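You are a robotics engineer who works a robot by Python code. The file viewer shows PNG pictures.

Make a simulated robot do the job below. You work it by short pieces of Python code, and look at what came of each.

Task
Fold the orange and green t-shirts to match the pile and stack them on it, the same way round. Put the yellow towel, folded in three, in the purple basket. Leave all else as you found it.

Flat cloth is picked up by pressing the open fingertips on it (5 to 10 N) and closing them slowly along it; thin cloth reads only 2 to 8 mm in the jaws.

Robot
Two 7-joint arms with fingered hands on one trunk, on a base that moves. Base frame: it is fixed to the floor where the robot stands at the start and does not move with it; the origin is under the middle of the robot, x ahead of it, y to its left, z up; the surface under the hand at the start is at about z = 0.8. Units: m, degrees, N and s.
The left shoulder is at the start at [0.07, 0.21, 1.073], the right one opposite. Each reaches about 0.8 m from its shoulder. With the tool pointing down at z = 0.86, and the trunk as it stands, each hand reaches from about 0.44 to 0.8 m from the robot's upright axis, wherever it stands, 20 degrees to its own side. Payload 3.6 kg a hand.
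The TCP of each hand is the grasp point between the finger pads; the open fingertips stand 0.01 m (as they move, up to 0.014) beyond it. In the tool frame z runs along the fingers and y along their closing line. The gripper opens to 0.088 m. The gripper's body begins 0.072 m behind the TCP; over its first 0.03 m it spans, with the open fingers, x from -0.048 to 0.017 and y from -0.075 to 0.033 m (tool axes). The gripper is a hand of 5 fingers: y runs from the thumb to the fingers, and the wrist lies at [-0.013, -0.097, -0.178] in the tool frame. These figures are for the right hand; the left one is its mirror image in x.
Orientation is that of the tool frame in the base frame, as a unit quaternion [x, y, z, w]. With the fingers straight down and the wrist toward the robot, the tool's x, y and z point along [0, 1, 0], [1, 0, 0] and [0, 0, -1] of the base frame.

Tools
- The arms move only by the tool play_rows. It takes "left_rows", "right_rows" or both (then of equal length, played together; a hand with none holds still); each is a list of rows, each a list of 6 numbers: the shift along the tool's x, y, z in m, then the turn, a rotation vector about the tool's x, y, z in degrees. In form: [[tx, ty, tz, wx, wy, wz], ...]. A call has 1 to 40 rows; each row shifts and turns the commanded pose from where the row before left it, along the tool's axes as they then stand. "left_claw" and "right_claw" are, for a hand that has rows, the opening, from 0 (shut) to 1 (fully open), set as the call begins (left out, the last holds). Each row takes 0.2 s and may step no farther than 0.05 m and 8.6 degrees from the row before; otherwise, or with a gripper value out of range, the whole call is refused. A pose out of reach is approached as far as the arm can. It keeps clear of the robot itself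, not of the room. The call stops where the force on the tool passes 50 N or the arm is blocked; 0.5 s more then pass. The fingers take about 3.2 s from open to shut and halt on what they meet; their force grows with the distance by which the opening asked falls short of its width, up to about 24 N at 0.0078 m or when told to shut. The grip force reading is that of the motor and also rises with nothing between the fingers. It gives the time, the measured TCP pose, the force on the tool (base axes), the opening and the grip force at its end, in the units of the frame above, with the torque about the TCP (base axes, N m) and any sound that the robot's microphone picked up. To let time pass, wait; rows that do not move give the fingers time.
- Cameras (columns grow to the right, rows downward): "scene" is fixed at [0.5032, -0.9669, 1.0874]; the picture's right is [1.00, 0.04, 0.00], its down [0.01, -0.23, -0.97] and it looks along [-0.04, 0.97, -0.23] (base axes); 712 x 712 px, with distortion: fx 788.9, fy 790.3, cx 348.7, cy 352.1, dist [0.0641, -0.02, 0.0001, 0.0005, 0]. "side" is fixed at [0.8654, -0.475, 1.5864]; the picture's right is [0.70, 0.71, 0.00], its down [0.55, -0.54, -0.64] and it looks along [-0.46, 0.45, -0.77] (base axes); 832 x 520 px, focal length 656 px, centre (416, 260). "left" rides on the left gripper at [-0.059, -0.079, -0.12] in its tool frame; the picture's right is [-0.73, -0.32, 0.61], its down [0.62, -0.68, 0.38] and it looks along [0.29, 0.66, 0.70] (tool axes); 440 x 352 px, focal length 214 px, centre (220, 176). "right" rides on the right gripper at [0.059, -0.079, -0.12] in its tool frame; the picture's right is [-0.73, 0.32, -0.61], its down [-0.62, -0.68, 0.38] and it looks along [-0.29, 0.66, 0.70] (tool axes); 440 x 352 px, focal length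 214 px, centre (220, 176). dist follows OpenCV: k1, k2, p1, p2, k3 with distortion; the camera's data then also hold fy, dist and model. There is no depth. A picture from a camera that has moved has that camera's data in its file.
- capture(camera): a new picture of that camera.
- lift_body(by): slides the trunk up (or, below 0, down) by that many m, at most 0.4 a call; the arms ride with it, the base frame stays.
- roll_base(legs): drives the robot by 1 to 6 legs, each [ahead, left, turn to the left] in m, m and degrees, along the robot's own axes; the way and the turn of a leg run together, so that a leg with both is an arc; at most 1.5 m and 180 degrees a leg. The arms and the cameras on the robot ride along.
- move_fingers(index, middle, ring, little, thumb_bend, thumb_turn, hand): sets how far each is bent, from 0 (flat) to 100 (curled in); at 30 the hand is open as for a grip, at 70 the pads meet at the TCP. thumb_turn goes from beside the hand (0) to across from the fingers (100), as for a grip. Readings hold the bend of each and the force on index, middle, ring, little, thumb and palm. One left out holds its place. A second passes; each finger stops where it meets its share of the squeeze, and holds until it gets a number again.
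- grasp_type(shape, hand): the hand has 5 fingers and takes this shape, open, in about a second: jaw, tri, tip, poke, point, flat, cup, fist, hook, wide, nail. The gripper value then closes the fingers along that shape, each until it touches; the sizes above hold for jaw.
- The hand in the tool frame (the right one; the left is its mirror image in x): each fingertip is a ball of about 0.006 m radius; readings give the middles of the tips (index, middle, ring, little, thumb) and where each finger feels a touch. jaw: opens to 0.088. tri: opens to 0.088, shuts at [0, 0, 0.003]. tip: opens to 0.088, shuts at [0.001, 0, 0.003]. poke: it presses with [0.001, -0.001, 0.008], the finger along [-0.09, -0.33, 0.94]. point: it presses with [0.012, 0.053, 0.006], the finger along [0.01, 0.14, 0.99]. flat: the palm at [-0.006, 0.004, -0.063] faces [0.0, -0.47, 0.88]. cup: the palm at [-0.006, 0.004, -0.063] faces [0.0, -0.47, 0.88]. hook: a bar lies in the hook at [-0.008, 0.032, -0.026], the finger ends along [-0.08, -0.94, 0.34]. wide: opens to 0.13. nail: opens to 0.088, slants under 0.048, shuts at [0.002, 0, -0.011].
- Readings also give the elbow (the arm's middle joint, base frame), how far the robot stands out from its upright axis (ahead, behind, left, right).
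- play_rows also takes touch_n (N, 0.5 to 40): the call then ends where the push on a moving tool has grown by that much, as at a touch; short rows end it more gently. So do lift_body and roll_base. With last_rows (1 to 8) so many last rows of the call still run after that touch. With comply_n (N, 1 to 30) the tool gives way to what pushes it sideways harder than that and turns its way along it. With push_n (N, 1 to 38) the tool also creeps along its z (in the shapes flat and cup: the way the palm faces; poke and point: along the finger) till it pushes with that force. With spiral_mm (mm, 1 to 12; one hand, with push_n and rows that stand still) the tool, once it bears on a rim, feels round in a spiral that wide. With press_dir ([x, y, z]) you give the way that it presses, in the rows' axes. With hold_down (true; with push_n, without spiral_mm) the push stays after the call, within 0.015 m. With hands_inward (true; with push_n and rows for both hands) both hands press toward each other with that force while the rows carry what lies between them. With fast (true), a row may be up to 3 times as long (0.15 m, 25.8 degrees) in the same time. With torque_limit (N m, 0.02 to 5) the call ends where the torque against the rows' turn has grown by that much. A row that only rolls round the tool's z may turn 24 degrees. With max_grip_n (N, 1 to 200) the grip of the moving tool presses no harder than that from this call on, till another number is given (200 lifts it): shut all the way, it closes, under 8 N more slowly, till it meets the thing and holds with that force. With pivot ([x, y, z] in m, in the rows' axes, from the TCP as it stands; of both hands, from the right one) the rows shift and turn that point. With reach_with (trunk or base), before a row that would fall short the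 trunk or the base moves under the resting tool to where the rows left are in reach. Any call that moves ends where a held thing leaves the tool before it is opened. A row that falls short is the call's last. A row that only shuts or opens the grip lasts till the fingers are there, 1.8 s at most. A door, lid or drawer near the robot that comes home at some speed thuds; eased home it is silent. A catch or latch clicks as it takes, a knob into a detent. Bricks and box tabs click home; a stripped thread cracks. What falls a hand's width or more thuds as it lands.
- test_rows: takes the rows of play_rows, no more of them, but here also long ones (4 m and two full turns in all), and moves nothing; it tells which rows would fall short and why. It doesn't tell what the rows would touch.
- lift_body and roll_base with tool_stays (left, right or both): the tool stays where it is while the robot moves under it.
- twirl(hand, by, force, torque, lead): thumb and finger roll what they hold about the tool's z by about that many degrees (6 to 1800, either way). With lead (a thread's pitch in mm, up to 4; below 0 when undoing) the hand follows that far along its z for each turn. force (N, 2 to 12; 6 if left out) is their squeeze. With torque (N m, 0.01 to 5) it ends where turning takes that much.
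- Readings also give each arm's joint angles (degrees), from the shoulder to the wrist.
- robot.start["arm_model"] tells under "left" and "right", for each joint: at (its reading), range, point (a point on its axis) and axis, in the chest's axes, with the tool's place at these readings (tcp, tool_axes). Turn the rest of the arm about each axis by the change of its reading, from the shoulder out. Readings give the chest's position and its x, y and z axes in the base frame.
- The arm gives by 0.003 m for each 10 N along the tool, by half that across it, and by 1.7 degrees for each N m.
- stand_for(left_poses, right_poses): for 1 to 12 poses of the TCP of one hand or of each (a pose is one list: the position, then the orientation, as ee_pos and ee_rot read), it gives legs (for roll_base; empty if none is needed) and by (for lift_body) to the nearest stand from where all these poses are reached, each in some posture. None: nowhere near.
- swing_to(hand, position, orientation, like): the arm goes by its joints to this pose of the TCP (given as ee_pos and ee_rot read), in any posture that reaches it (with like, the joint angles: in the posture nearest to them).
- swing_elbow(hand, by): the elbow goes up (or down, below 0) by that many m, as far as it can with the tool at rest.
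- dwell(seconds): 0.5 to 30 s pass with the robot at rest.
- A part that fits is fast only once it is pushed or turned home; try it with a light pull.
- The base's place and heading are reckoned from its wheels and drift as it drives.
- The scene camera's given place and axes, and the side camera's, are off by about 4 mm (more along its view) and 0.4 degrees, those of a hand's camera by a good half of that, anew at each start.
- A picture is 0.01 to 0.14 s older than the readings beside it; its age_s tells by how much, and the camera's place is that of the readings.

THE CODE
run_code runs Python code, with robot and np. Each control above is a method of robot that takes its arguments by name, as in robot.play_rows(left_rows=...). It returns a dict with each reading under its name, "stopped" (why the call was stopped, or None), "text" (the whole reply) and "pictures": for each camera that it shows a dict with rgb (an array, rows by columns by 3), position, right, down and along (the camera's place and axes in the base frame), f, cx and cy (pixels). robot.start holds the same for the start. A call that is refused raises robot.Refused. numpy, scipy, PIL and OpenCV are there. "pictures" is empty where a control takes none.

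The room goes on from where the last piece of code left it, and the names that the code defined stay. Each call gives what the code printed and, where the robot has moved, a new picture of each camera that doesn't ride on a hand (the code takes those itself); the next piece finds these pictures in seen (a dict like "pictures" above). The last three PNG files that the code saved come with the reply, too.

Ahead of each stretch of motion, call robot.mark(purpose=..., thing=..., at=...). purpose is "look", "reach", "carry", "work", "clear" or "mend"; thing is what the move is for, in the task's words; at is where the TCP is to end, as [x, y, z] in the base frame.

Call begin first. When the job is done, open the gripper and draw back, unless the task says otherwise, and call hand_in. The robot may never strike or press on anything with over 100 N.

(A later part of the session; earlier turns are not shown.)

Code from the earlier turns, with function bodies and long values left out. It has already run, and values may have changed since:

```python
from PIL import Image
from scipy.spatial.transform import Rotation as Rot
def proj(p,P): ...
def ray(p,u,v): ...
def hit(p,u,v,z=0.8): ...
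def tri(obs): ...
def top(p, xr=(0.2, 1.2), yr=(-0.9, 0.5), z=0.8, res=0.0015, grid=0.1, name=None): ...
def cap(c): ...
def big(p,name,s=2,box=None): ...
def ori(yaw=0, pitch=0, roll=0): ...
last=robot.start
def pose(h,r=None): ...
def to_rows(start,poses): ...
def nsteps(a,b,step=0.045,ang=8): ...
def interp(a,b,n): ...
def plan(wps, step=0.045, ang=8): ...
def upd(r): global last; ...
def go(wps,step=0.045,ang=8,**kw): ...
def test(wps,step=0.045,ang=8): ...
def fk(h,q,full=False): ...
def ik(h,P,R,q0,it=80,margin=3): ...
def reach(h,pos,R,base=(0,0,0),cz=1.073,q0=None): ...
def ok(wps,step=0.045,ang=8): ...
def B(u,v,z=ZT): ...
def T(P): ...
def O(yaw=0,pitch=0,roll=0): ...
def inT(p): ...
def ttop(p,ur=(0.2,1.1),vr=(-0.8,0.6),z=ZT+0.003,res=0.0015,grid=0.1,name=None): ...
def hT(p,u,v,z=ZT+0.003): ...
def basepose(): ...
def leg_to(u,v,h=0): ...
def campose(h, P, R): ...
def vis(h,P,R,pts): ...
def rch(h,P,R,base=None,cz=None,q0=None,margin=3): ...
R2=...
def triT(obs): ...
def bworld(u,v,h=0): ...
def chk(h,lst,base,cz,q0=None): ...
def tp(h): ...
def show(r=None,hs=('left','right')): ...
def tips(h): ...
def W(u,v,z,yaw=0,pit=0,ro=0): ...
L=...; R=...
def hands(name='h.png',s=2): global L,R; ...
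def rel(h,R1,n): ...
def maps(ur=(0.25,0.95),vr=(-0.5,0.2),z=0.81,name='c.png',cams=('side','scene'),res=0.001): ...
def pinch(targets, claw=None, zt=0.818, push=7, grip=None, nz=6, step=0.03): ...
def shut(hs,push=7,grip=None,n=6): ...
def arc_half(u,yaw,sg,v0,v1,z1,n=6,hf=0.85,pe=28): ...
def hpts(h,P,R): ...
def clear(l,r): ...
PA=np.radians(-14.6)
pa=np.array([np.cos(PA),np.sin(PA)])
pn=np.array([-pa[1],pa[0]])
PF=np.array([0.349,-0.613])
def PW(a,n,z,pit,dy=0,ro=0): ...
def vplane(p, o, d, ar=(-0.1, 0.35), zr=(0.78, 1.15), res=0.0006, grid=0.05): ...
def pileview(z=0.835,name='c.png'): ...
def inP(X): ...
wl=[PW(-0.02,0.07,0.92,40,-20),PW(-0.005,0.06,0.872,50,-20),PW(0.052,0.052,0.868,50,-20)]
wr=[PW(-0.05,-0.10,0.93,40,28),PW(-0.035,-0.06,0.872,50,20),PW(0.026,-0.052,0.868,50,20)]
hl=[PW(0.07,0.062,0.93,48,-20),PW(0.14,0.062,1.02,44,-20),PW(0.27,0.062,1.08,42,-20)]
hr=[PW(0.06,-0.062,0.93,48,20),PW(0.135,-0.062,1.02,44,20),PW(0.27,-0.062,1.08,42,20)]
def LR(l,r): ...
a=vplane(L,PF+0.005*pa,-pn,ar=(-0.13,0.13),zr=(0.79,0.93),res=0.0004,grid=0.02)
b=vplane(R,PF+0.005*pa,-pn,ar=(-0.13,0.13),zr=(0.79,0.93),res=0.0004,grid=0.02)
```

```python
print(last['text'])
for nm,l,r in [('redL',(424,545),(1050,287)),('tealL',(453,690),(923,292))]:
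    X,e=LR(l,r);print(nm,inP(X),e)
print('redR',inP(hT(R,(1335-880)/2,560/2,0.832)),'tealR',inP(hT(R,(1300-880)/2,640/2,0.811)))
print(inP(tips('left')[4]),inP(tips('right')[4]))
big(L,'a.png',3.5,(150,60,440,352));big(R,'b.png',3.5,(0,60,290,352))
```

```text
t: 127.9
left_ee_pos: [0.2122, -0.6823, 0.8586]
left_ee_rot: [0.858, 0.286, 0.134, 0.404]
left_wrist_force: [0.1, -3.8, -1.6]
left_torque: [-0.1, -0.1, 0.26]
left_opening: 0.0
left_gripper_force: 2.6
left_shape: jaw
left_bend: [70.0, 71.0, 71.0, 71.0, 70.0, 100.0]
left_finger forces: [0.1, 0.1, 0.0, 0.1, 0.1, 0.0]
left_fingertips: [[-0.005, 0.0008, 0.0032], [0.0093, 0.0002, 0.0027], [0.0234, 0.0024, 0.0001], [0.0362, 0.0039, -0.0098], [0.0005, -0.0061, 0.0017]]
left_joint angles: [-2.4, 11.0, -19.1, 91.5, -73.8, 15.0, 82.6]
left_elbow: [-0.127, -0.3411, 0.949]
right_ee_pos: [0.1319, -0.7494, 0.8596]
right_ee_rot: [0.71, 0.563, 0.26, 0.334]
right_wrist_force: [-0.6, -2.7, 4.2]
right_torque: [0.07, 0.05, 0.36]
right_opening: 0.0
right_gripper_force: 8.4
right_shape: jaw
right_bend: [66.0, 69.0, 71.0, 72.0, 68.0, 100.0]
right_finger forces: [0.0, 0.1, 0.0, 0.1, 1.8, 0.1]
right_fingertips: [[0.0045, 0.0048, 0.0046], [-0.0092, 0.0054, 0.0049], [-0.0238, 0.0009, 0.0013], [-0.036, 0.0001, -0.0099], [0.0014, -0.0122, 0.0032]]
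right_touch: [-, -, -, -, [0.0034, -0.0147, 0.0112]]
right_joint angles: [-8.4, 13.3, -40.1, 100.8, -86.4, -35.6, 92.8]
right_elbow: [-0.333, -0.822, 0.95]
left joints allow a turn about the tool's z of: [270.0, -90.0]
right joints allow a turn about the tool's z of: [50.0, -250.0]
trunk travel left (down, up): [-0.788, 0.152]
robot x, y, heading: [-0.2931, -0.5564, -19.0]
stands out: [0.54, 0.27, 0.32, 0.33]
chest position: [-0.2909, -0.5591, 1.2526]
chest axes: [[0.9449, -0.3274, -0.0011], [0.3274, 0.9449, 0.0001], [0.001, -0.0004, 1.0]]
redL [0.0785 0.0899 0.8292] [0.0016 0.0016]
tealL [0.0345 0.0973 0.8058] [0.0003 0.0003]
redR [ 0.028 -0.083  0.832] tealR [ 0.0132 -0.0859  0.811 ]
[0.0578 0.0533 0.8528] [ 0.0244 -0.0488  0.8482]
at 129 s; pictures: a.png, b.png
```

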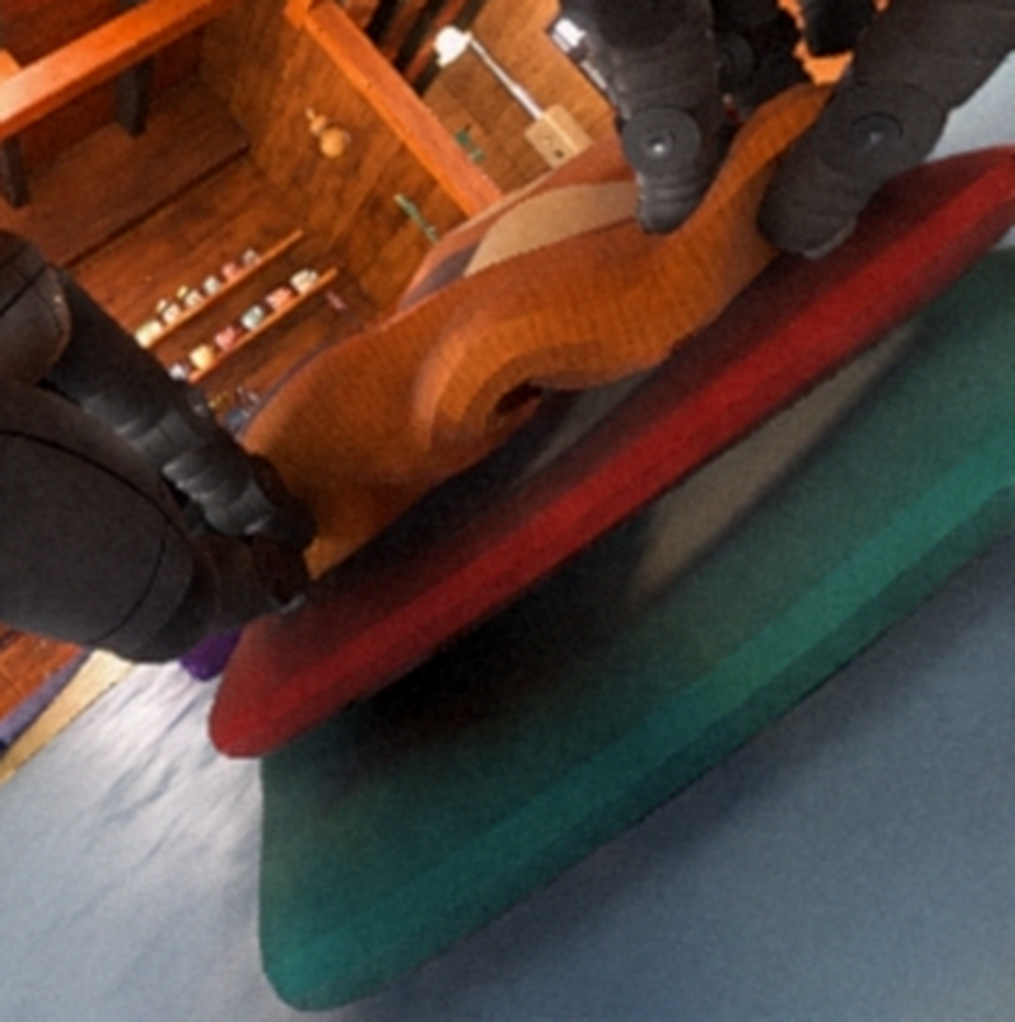

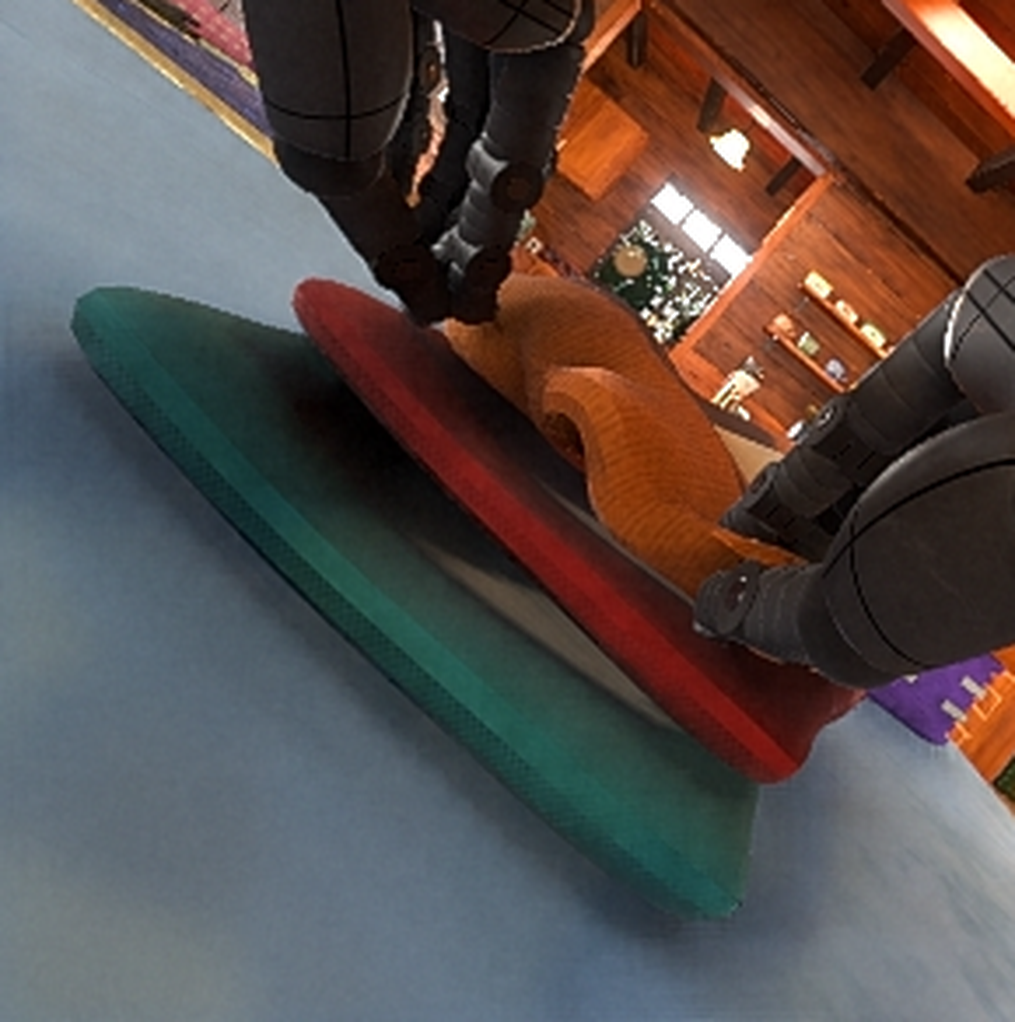

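```python
robot.mark(purpose='mend',thing='red shirt of the pile, slid 4.5 cm',at=list(PW(-0.015,-0.047,0.859,50)[0]))
go({'left':[PW(0.068,0.05,0.855,50,-20)]},0.005)
print(inP(tips('left')[4]),last.get('left_touch'))
for k in range(3):
    if last['left_finger forces'][4]>0.8 or max(last['left_finger forces'])>0.8: break
    z=tp('left')[2]
    go({'left':[PW(0.068,0.05,z-0.0015,50,-20)]},0.005)
    print(inP(tips('left')[4]),last.get('left_touch'))
hands()
```

```text
t 130.1 stopped None base [-0.099 -0.621 -0.25 ] cz 1.2526
  left [ 0.4279 -0.5814  0.8554] F [ 1.4 -2.7 -1.4] open 0.0 g 12.6 ff [0.1, 0.0, 0.0, 0.0, 0.1, 0.1] q [-1, 11, -20, 89, -74, 15, 83]
[0.0666 0.0521 0.8512] None
t 131.1 stopped None base [-0.099 -0.621 -0.25 ] cz 1.2526
  left [ 0.4279 -0.5817  0.8536] F [ 1.7 -3.1 -1.3] open 0.0 g 11.4 ff [0.0, 0.0, 0.1, 0.0, 0.1, 0.0] q [-1, 11, -20, 89, -74, 14, 83]
[0.0697 0.0523 0.8528] None
t 132.2 stopped None base [-0.099 -0.621 -0.25 ] cz 1.2526
  left [ 0.4266 -0.5817  0.8523] F [ 1.8 -3.8 -2. ] open 0.0 g 12.2 ff [0.0, 0.0, 0.1, 0.0, 0.1, 0.1] q [-1, 9, -18, 89, -73, 17, 80]
[0.07   0.0538 0.8519] None
t 133.0 stopped None base [-0.099 -0.621 -0.25 ] cz 1.2525
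  left [ 0.4276 -0.5816  0.8503] F [ 1.1 -2.9 -1.6] open 0.0 g 12.0 ff [0.0, 0.1, 0.0, 0.0, 0.0, 0.0] q [-1, 10, -20, 88, -71, 16, 79]
[0.0709 0.0541 0.8499] None
at 134 s; pictures: scene, side, h.png
```

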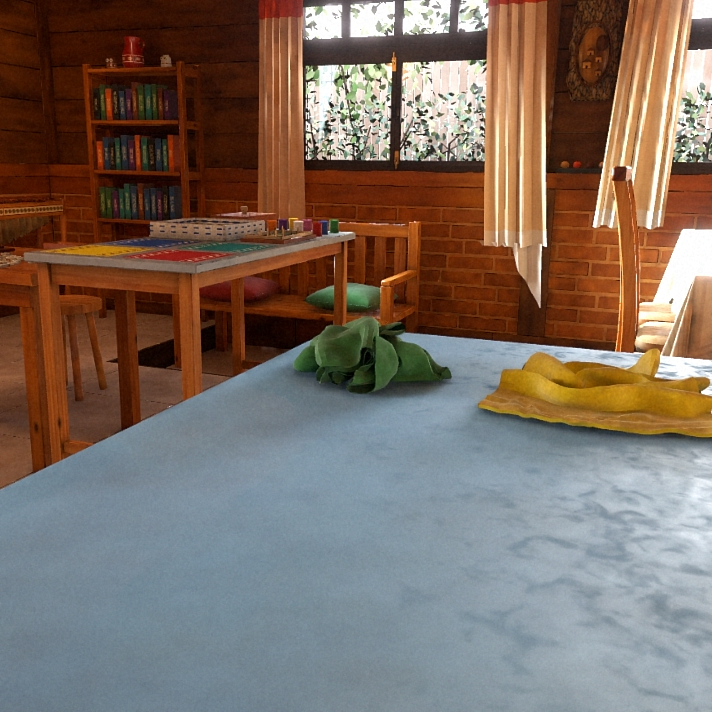

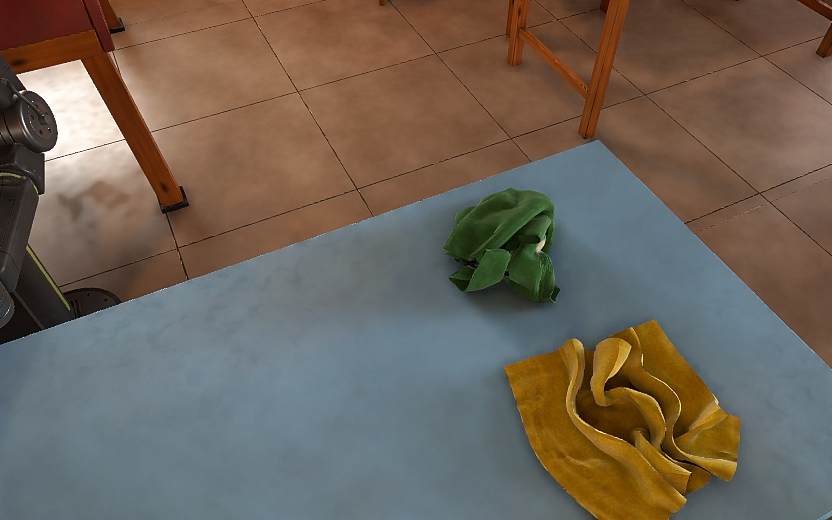

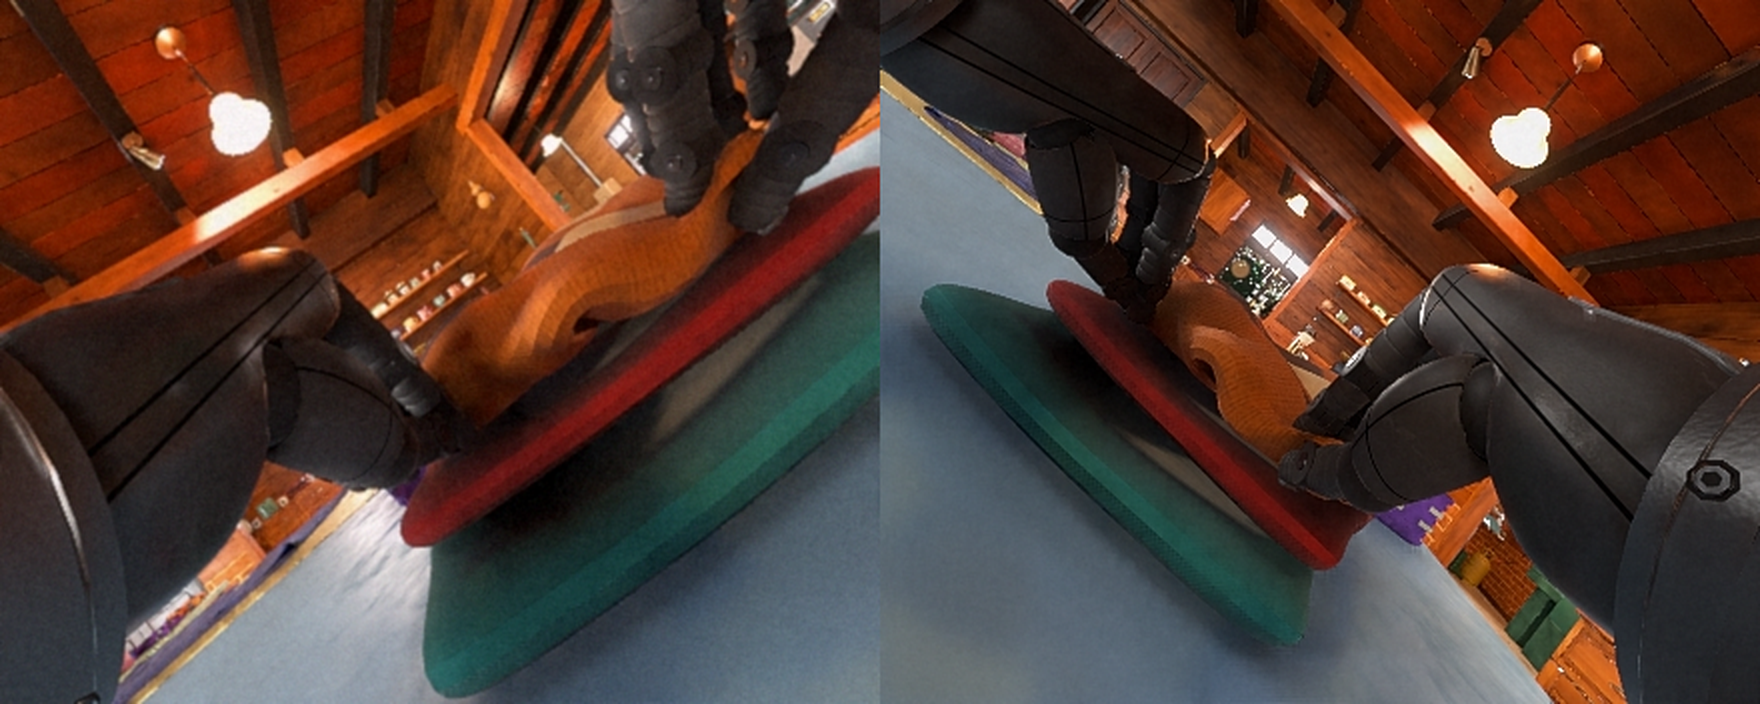

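```python
go({'left':[PW(0.068,0.05,0.8465,50,-20)]},0.005)
print(inP(tips('left')[4]),last.get('left_touch'))
zl=0.8465 if max(last['left_finger forces'])>0.8 else 0.8445
go({'left':[PW(0.048,0.05,zl,50,-20)],'right':[PW(0.012,-0.047,0.8585,50,20)]},0.005)
hands()
```

```text
t 138.0 stopped None base [-0.099 -0.621 -0.25 ] cz 1.2525
  left [ 0.4277 -0.5816  0.8473] F [ 2.  -2.8 -0.1] open 0.0 g 5.3 ff [0.0, 0.0, 0.0, 0.1, 0.1, 0.0] q [-1, 9, -19, 88, -70, 16, 78]
[0.0702 0.0525 0.8469] None
t 139.7 stopped None base [-0.099 -0.621 -0.25 ] cz 1.2525
  left [ 0.4085 -0.5777  0.8453] F [ 4.  -4.1  2.7] open 0.0 g 4.4 ff [0.0, 0.0, 0.0, 0.0, 0.0, 0.1] q [-5, 9, -17, 91, -70, 17, 76]
  right [ 0.35   -0.6617  0.8587] F [ 1.3 -3.1  2.4] open 0.0 g 5.5 ff [0.1, 0.0, 0.0, 0.0, 0.0, 0.0] q [-10, 14, -41, 102, -88, -36, 94]
at 141 s; pictures: scene, side, h.png
```

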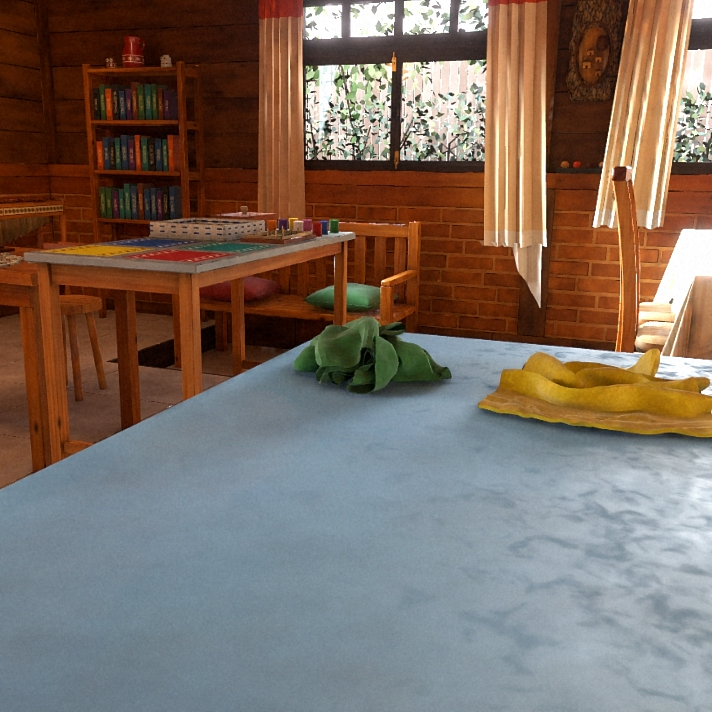

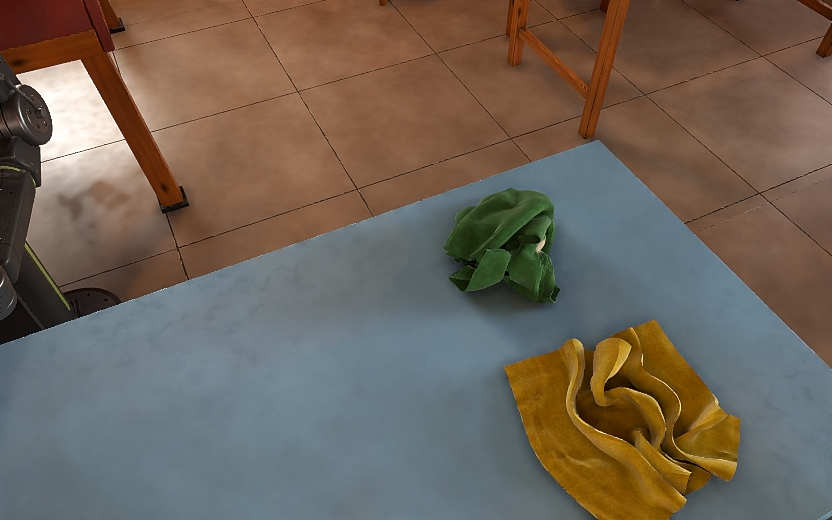

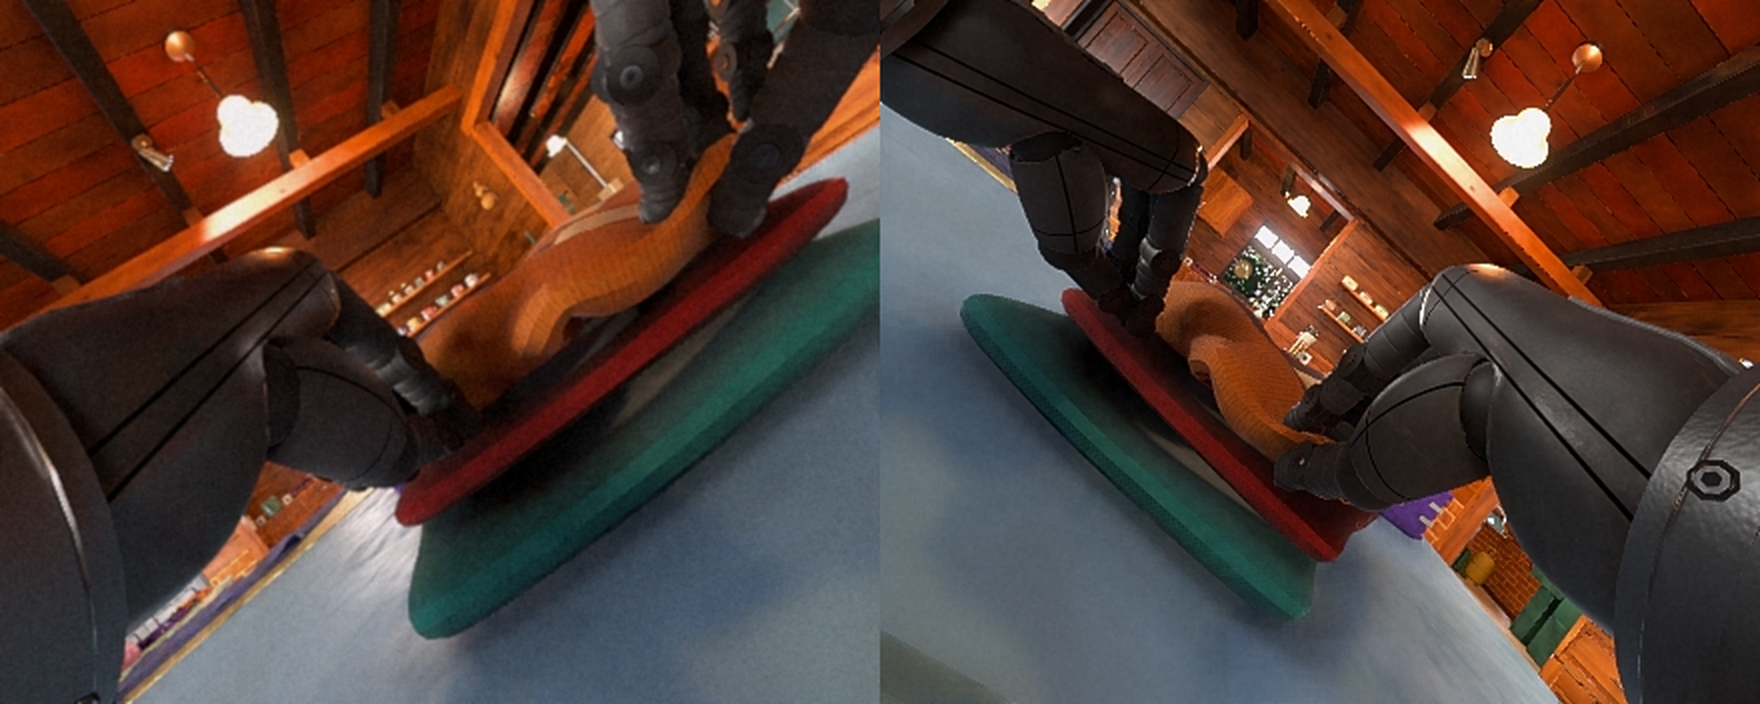

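```python
def ptop(p,z,ar=(-0.06,0.28),nr=(-0.15,0.15),res=0.0005,grid=0.02):
    q=inT(p);Rp=Rot.from_euler('z',-PA);q['position']=Rp.apply(q['position']-np.r_[PF,0])
    for k in ['right','down','along']: q[k]=Rp.apply(q[k])
    return top(q,ar,nr,z,res,grid)
rows=[np.hstack([ptop(p,z,(-0.04,0.12)) for p in (L,R)]) for z in (0.831,0.811)]
Image.fromarray(np.vstack(rows)).save('c.png')
Image.fromarray(np.hstack([ptop(R2,0.831,(-0.04,0.26)),ptop(R2,0.811,(-0.04,0.26))])).save('d.png')
```

```text
at 141 s; pictures: c.png, d.png
```

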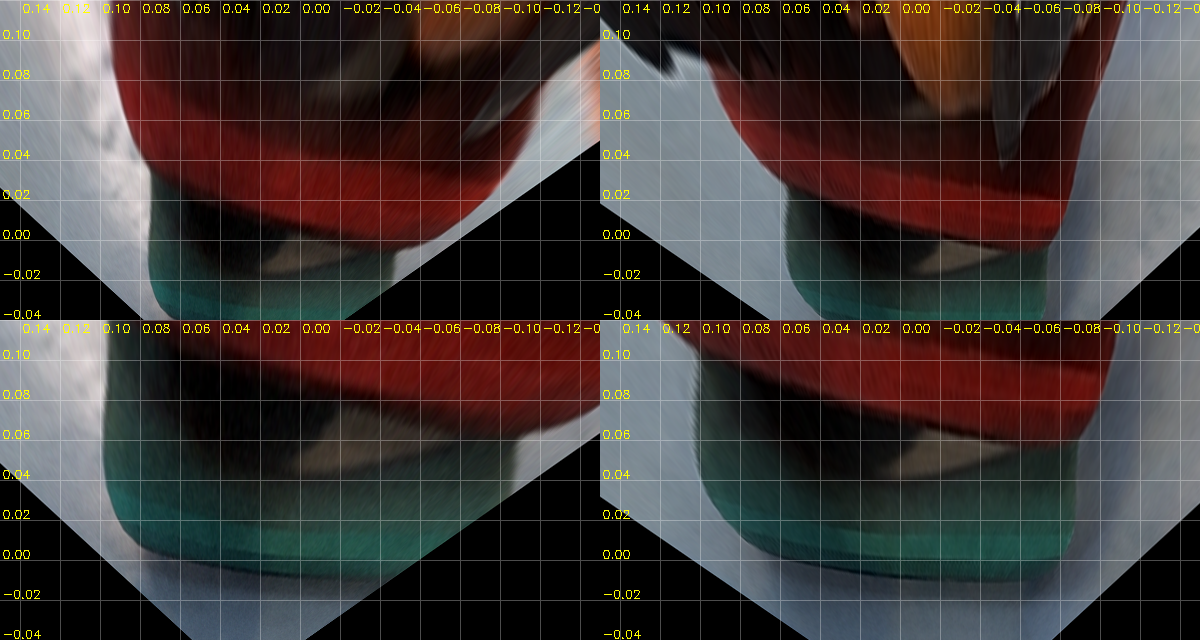

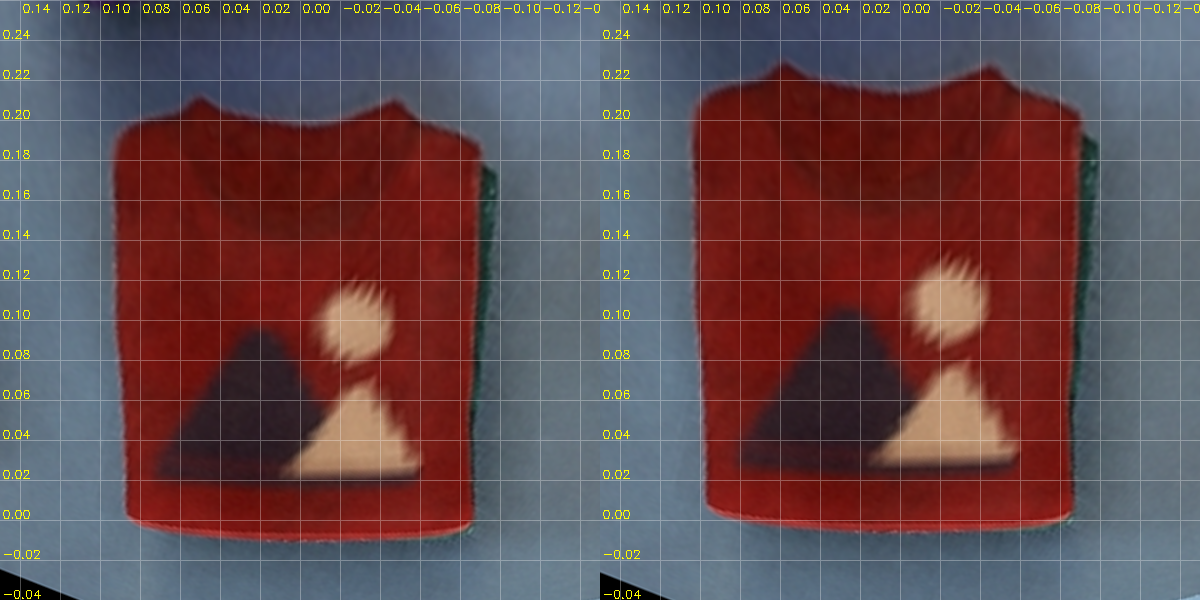

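```python
wl=[PW(0.045,0.06,0.885,45,-20),PW(0.10,0.11,0.94,20,-20),PW(0.19,0.115,0.96,0,-25)]
wr=[PW(0.012,-0.047,0.868,50,20)]*3
if ok({'left':wl,'right':wr},0.03):
    go({'left':wl,'right':wr},0.03,left_claw=0.08)
    hands()
    Image.fromarray(np.hstack([ptop(L,0.835,(0.0,0.36),(-0.15,0.15)),ptop(R,0.831,(-0.04,0.32))])).save('c.png')
```

```text
t 144.6 stopped None base [-0.099 -0.621 -0.25 ] cz 1.2508
  left [ 0.5623 -0.5498  0.9582] F [-0.6 -0.6 -0.9] open 0.0057 g 0.0 ff [0.0, 0.1, 0.0, 0.0, 0.1, 0.0] q [94, 21, -122, 65, 107, -28, 0]
  right [ 0.3479 -0.6613  0.868 ] F [ 0.2 -3.2  1. ] open 0.0 g 5.1 ff [0.1, 0.1, 0.1, 0.1, 0.1, 0.1] q [-12, 13, -40, 105, -86, -36, 90]
at 145 s; pictures: scene, side, h.png, c.png
```

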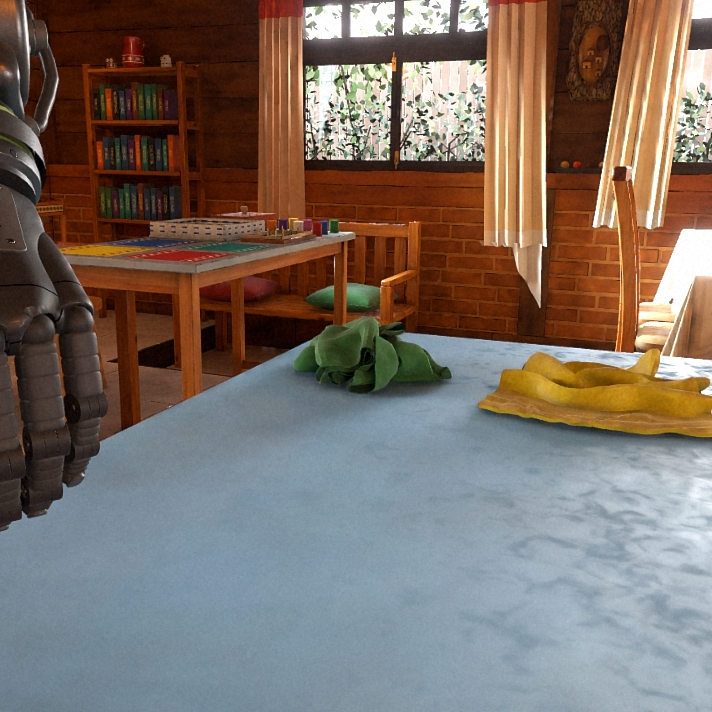

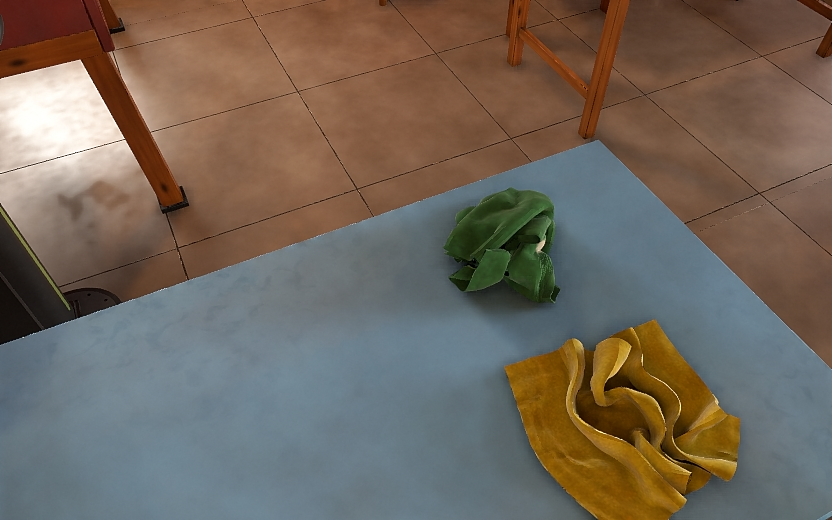

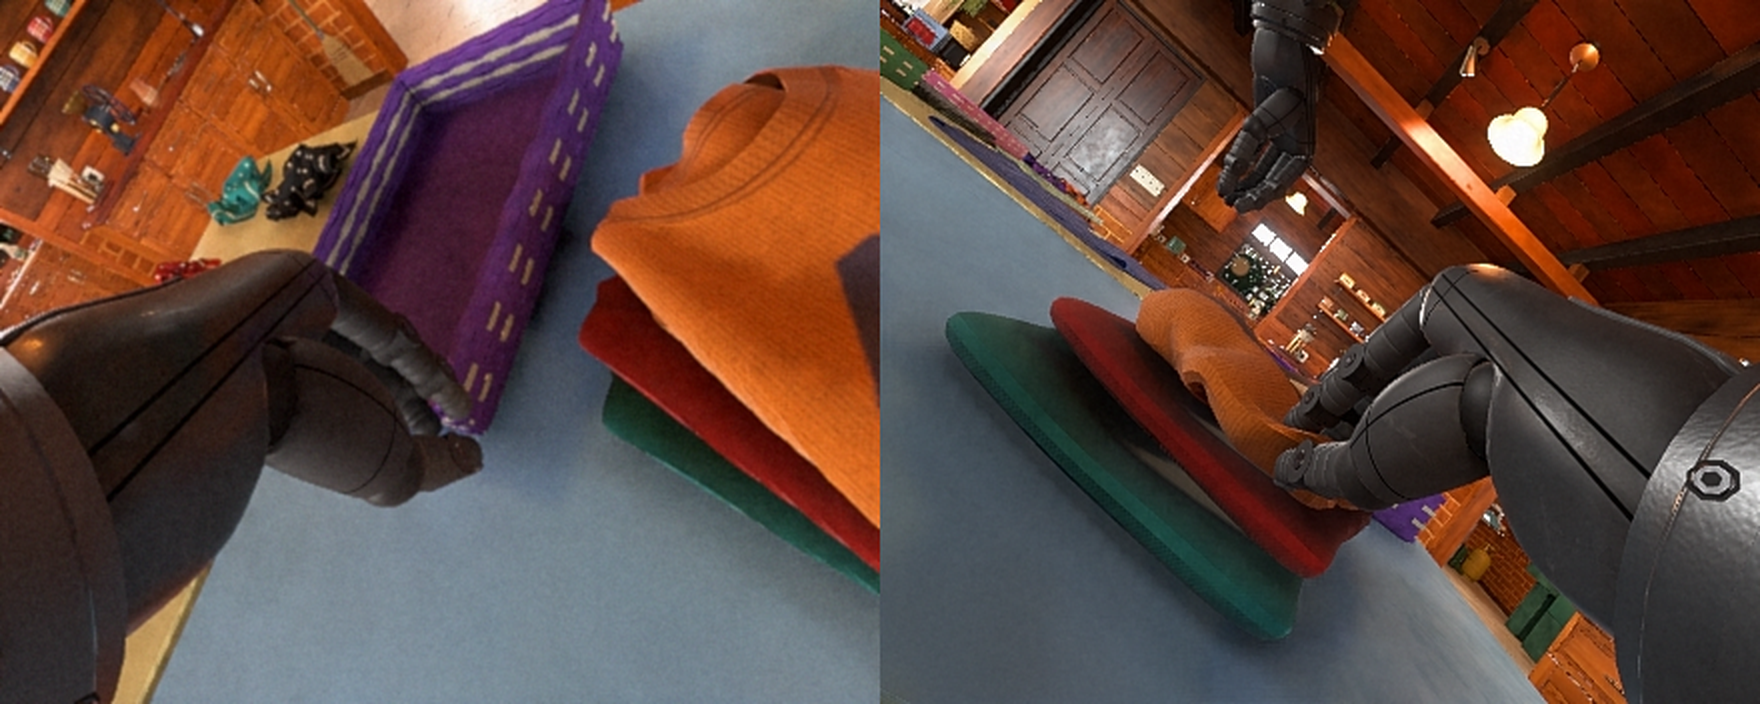

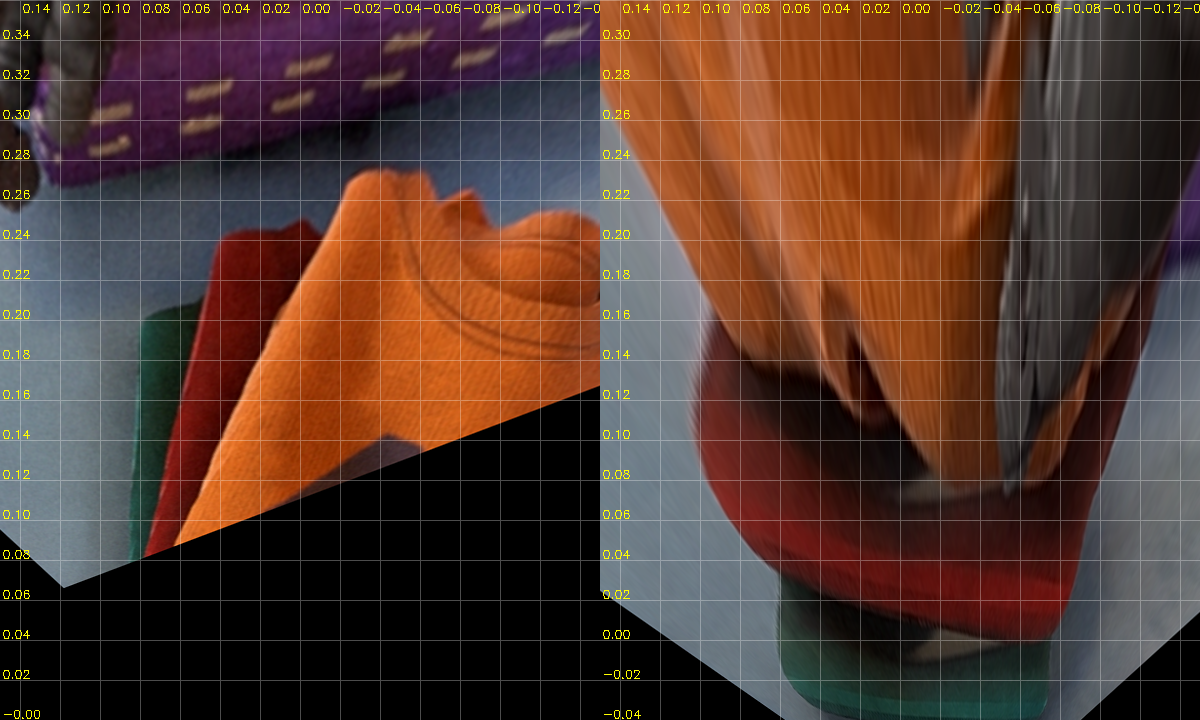

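```python
upd(robot.grasp_type(shape='poke',hand='left'));print(last['left_fingertips'],last['left_bend'])
def tipW(a,n,z,pit,dy):
    P,Rr=PW(a,n,z,pit,dy);off=np.array(last['left_fingertips'][0])
    return (P-Rr.apply(off),Rr)
wl=[tipW(0.272,0.026,0.89,10,0),tipW(0.275,0.024,0.86,10,0)]
wr=[PW(0.026,-0.05,0.868,50,20),PW(0.026,-0.05,0.861,50,20)]
if ok({'left':wl+[tipW(0.275,0.024,0.833,10,0),tipW(0.21,0.07,0.833,10,0)],'right':wr+wr[-1:]*2},0.03):
    go({'left':wl,'right':wr},0.03)
    print([inP(t) for t in tips('left')])
    hands()
```

```text
[[-0.001, 0.0051, 0.0042], [0.0082, -0.0027, -0.0376], [0.022, -0.0058, -0.0411], [0.0318, -0.0074, -0.0463], [-0.0089, 0.0019, -0.032]] [69.0, 92.0, 91.0, 92.0, 100.0, 95.0]
left hand would fall short: row 7, 8 (row 7: the arm is stretched; short by 0.004 m and 0.0 degrees; another posture of the arm reaches the last pose; with reach_with the robot looks for a place from which the rows are in reach)
at 151 s; pictures: scene, side
```

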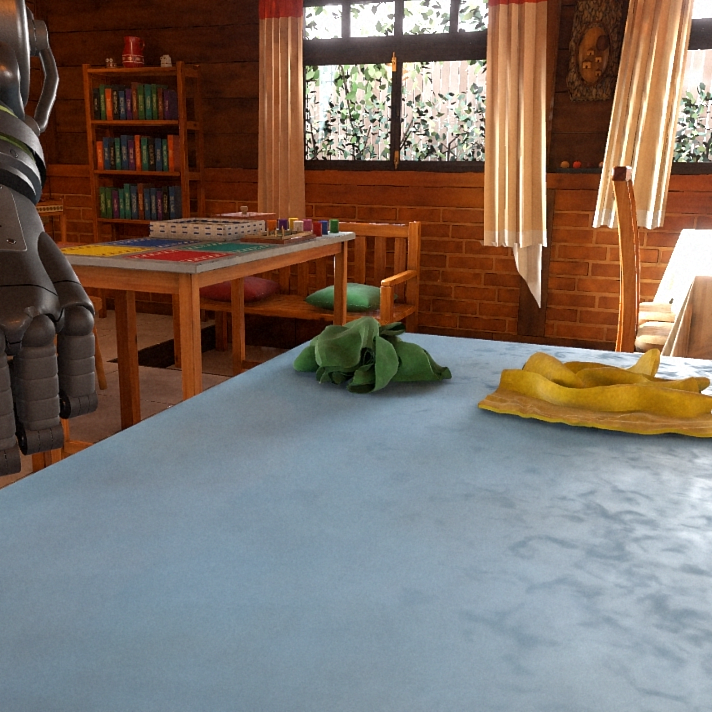

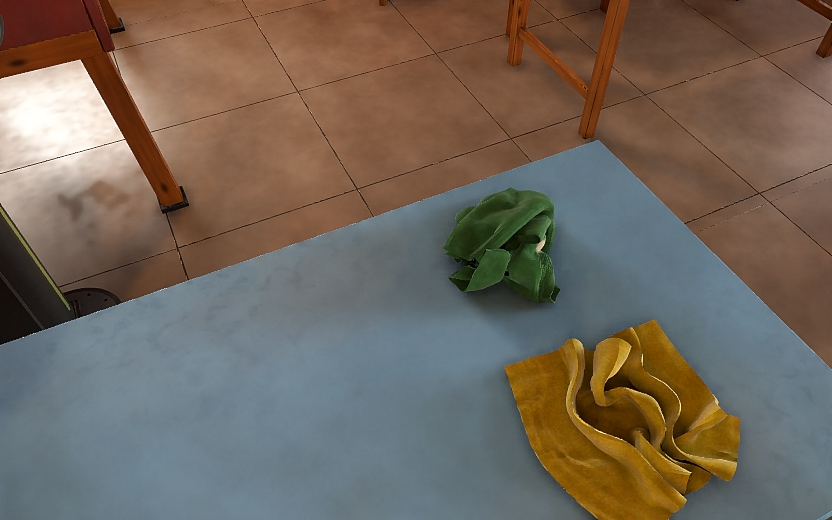

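```python
pi_=19
wl=[tipW(0.266,0.024,0.90,pi_,4),tipW(0.268,0.022,0.87,pi_,4)]
wr=[PW(0.026,-0.05,0.868,50,20),PW(0.026,-0.05,0.862,50,20)]
if ok({'left':wl+[tipW(0.268,0.022,0.833,pi_,4),tipW(0.21,0.07,0.833,pi_,4)],'right':wr+wr[-1:]*2},0.03):
    go({'left':wl,'right':wr},0.03)
    go({'left':[tipW(0.268,0.022,0.833,pi_,4)]},0.008,touch_n=3)
    print([inP(t) for t in tips('left')])
    hands()
```

```text
t 153.5 stopped None base [-0.099 -0.621 -0.25 ] cz 1.2518
  left [ 0.6078 -0.6582  0.873 ] F [ 0.6 -1.5 -0.8] open 0.0 g 0.1 ff [0.0, 0.0, 0.1, 0.0, 0.0, 0.0] q [71, -2, -110, 41, 23, -31, 87]
  right [ 0.3613 -0.6683  0.8625] F [-0.7 -2.5  2.9] open 0.0 g 5.1 ff [0.0, 0.1, 0.0, 0.0, 0.6, 0.0] q [-9, 14, -40, 103, -85, -36, 92]
t 156.2 stopped None base [-0.099 -0.621 -0.25 ] cz 1.252
  left [ 0.6128 -0.6564  0.8359] F [ 0.6 -1.2 -1.3] open 0.0 g 0.0 ff [0.0, 0.1, 0.0, 0.0, 0.0, 0.0] q [63, -13, -106, 14, 25, -18, 77]
[array([0.2682, 0.0222, 0.8324]), array([0.2496, 0.0306, 0.8724]), array([0.2446, 0.0442, 0.8768]), array([0.2411, 0.054 , 0.8832]), array([0.2541, 0.0184, 0.8674])]
at 157 s; pictures: scene, side, h.png
```

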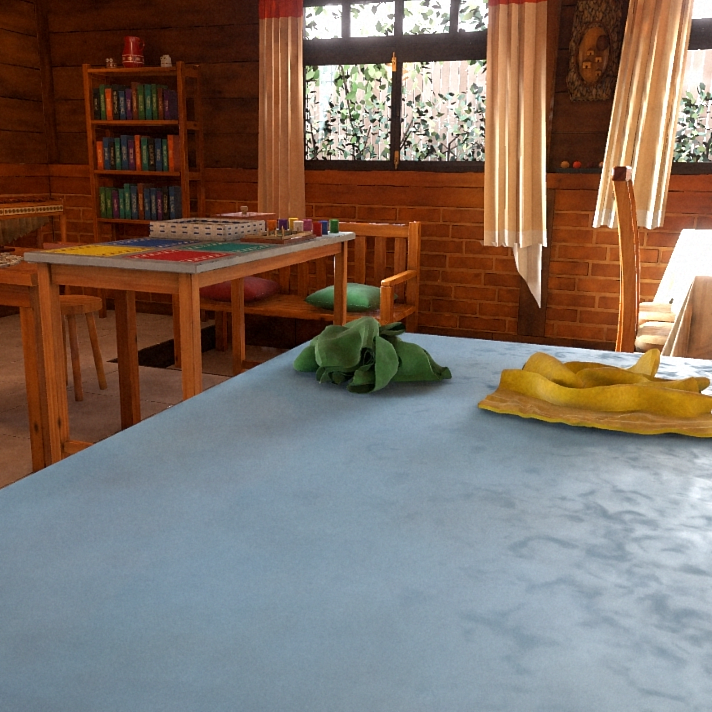

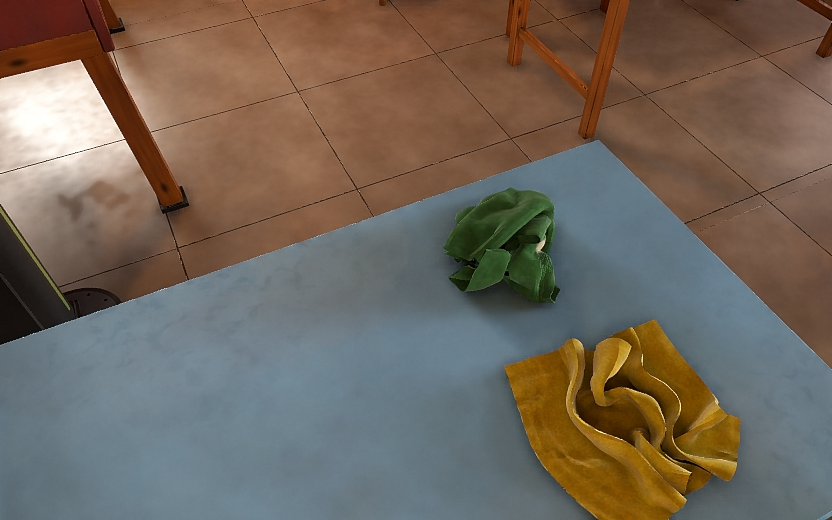

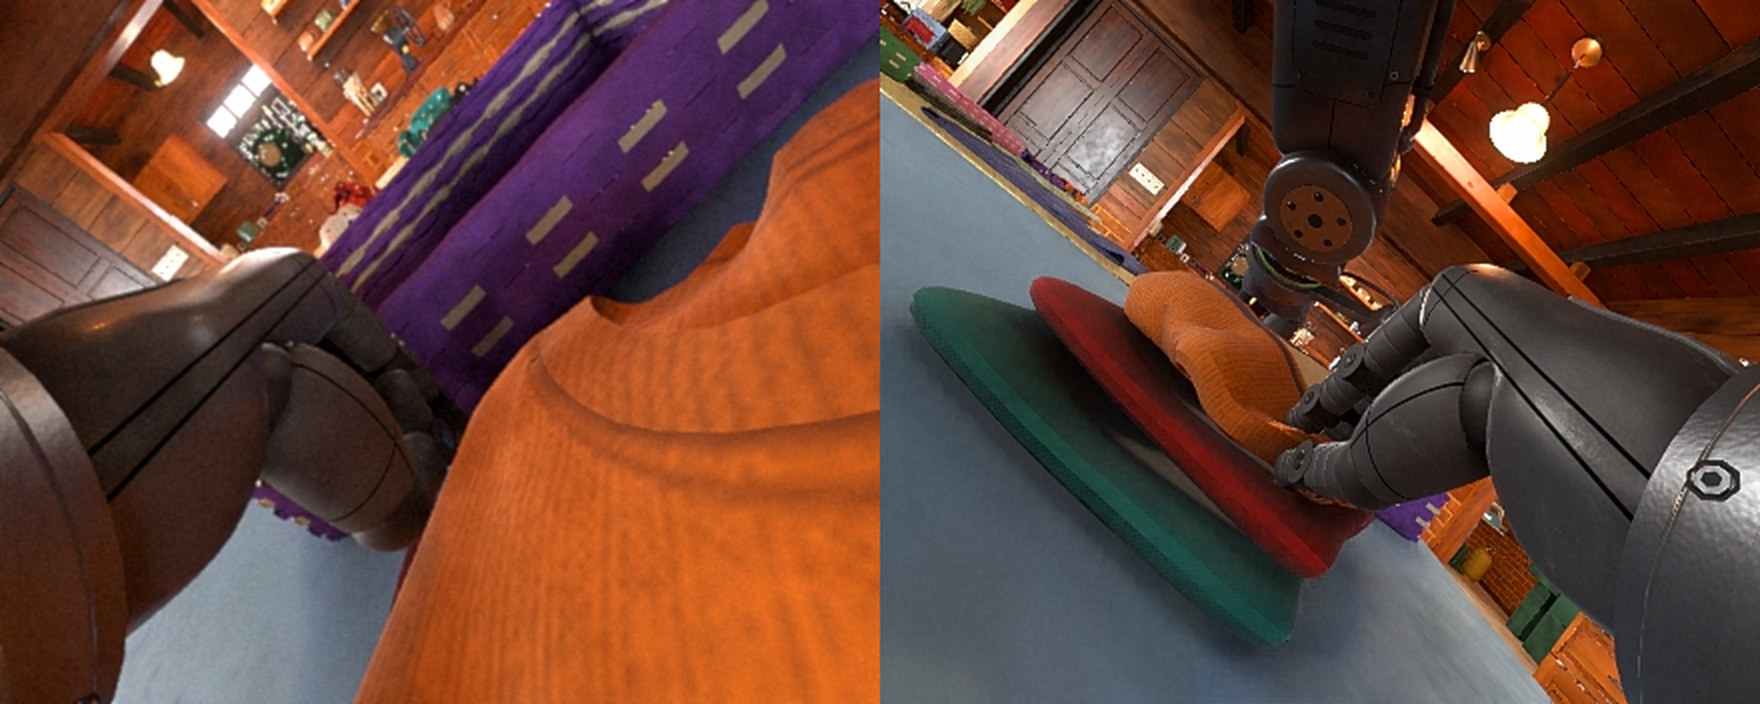

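```python
go({'left':[tipW(0.252,0.025,0.832,pi_,4),tipW(0.232,0.048,0.832,pi_,4)],'right':[PW(0.026,-0.05,0.8605,50,20),PW(0.025,-0.05,0.8605,50,20)]},0.005)
hands()
Image.fromarray(np.hstack([ptop(R,0.831,(-0.04,0.12)),ptop(R,0.811,(-0.04,0.12))])).save('c.png')
```

```text
t 159.6 stopped None base [-0.099 -0.621 -0.25 ] cz 1.2524
  left [ 0.5834 -0.621   0.837 ] F [ 3.3 -1.7 -0.5] open 0.0 g 0.1 ff [3.2, 0.0, 0.0, 0.1, 0.0, 0.1] q [61, 8, -94, 51, 7, -35, 84]
  right [ 0.3604 -0.6679  0.8607] F [-1.3 -3.6  4.7] open 0.0 g 11.8 ff [0.0, 0.0, 0.1, 0.0, 2.8, 0.0] q [-9, 14, -40, 102, -87, -36, 94]
at 160 s; pictures: scene, side, h.png, c.png
```

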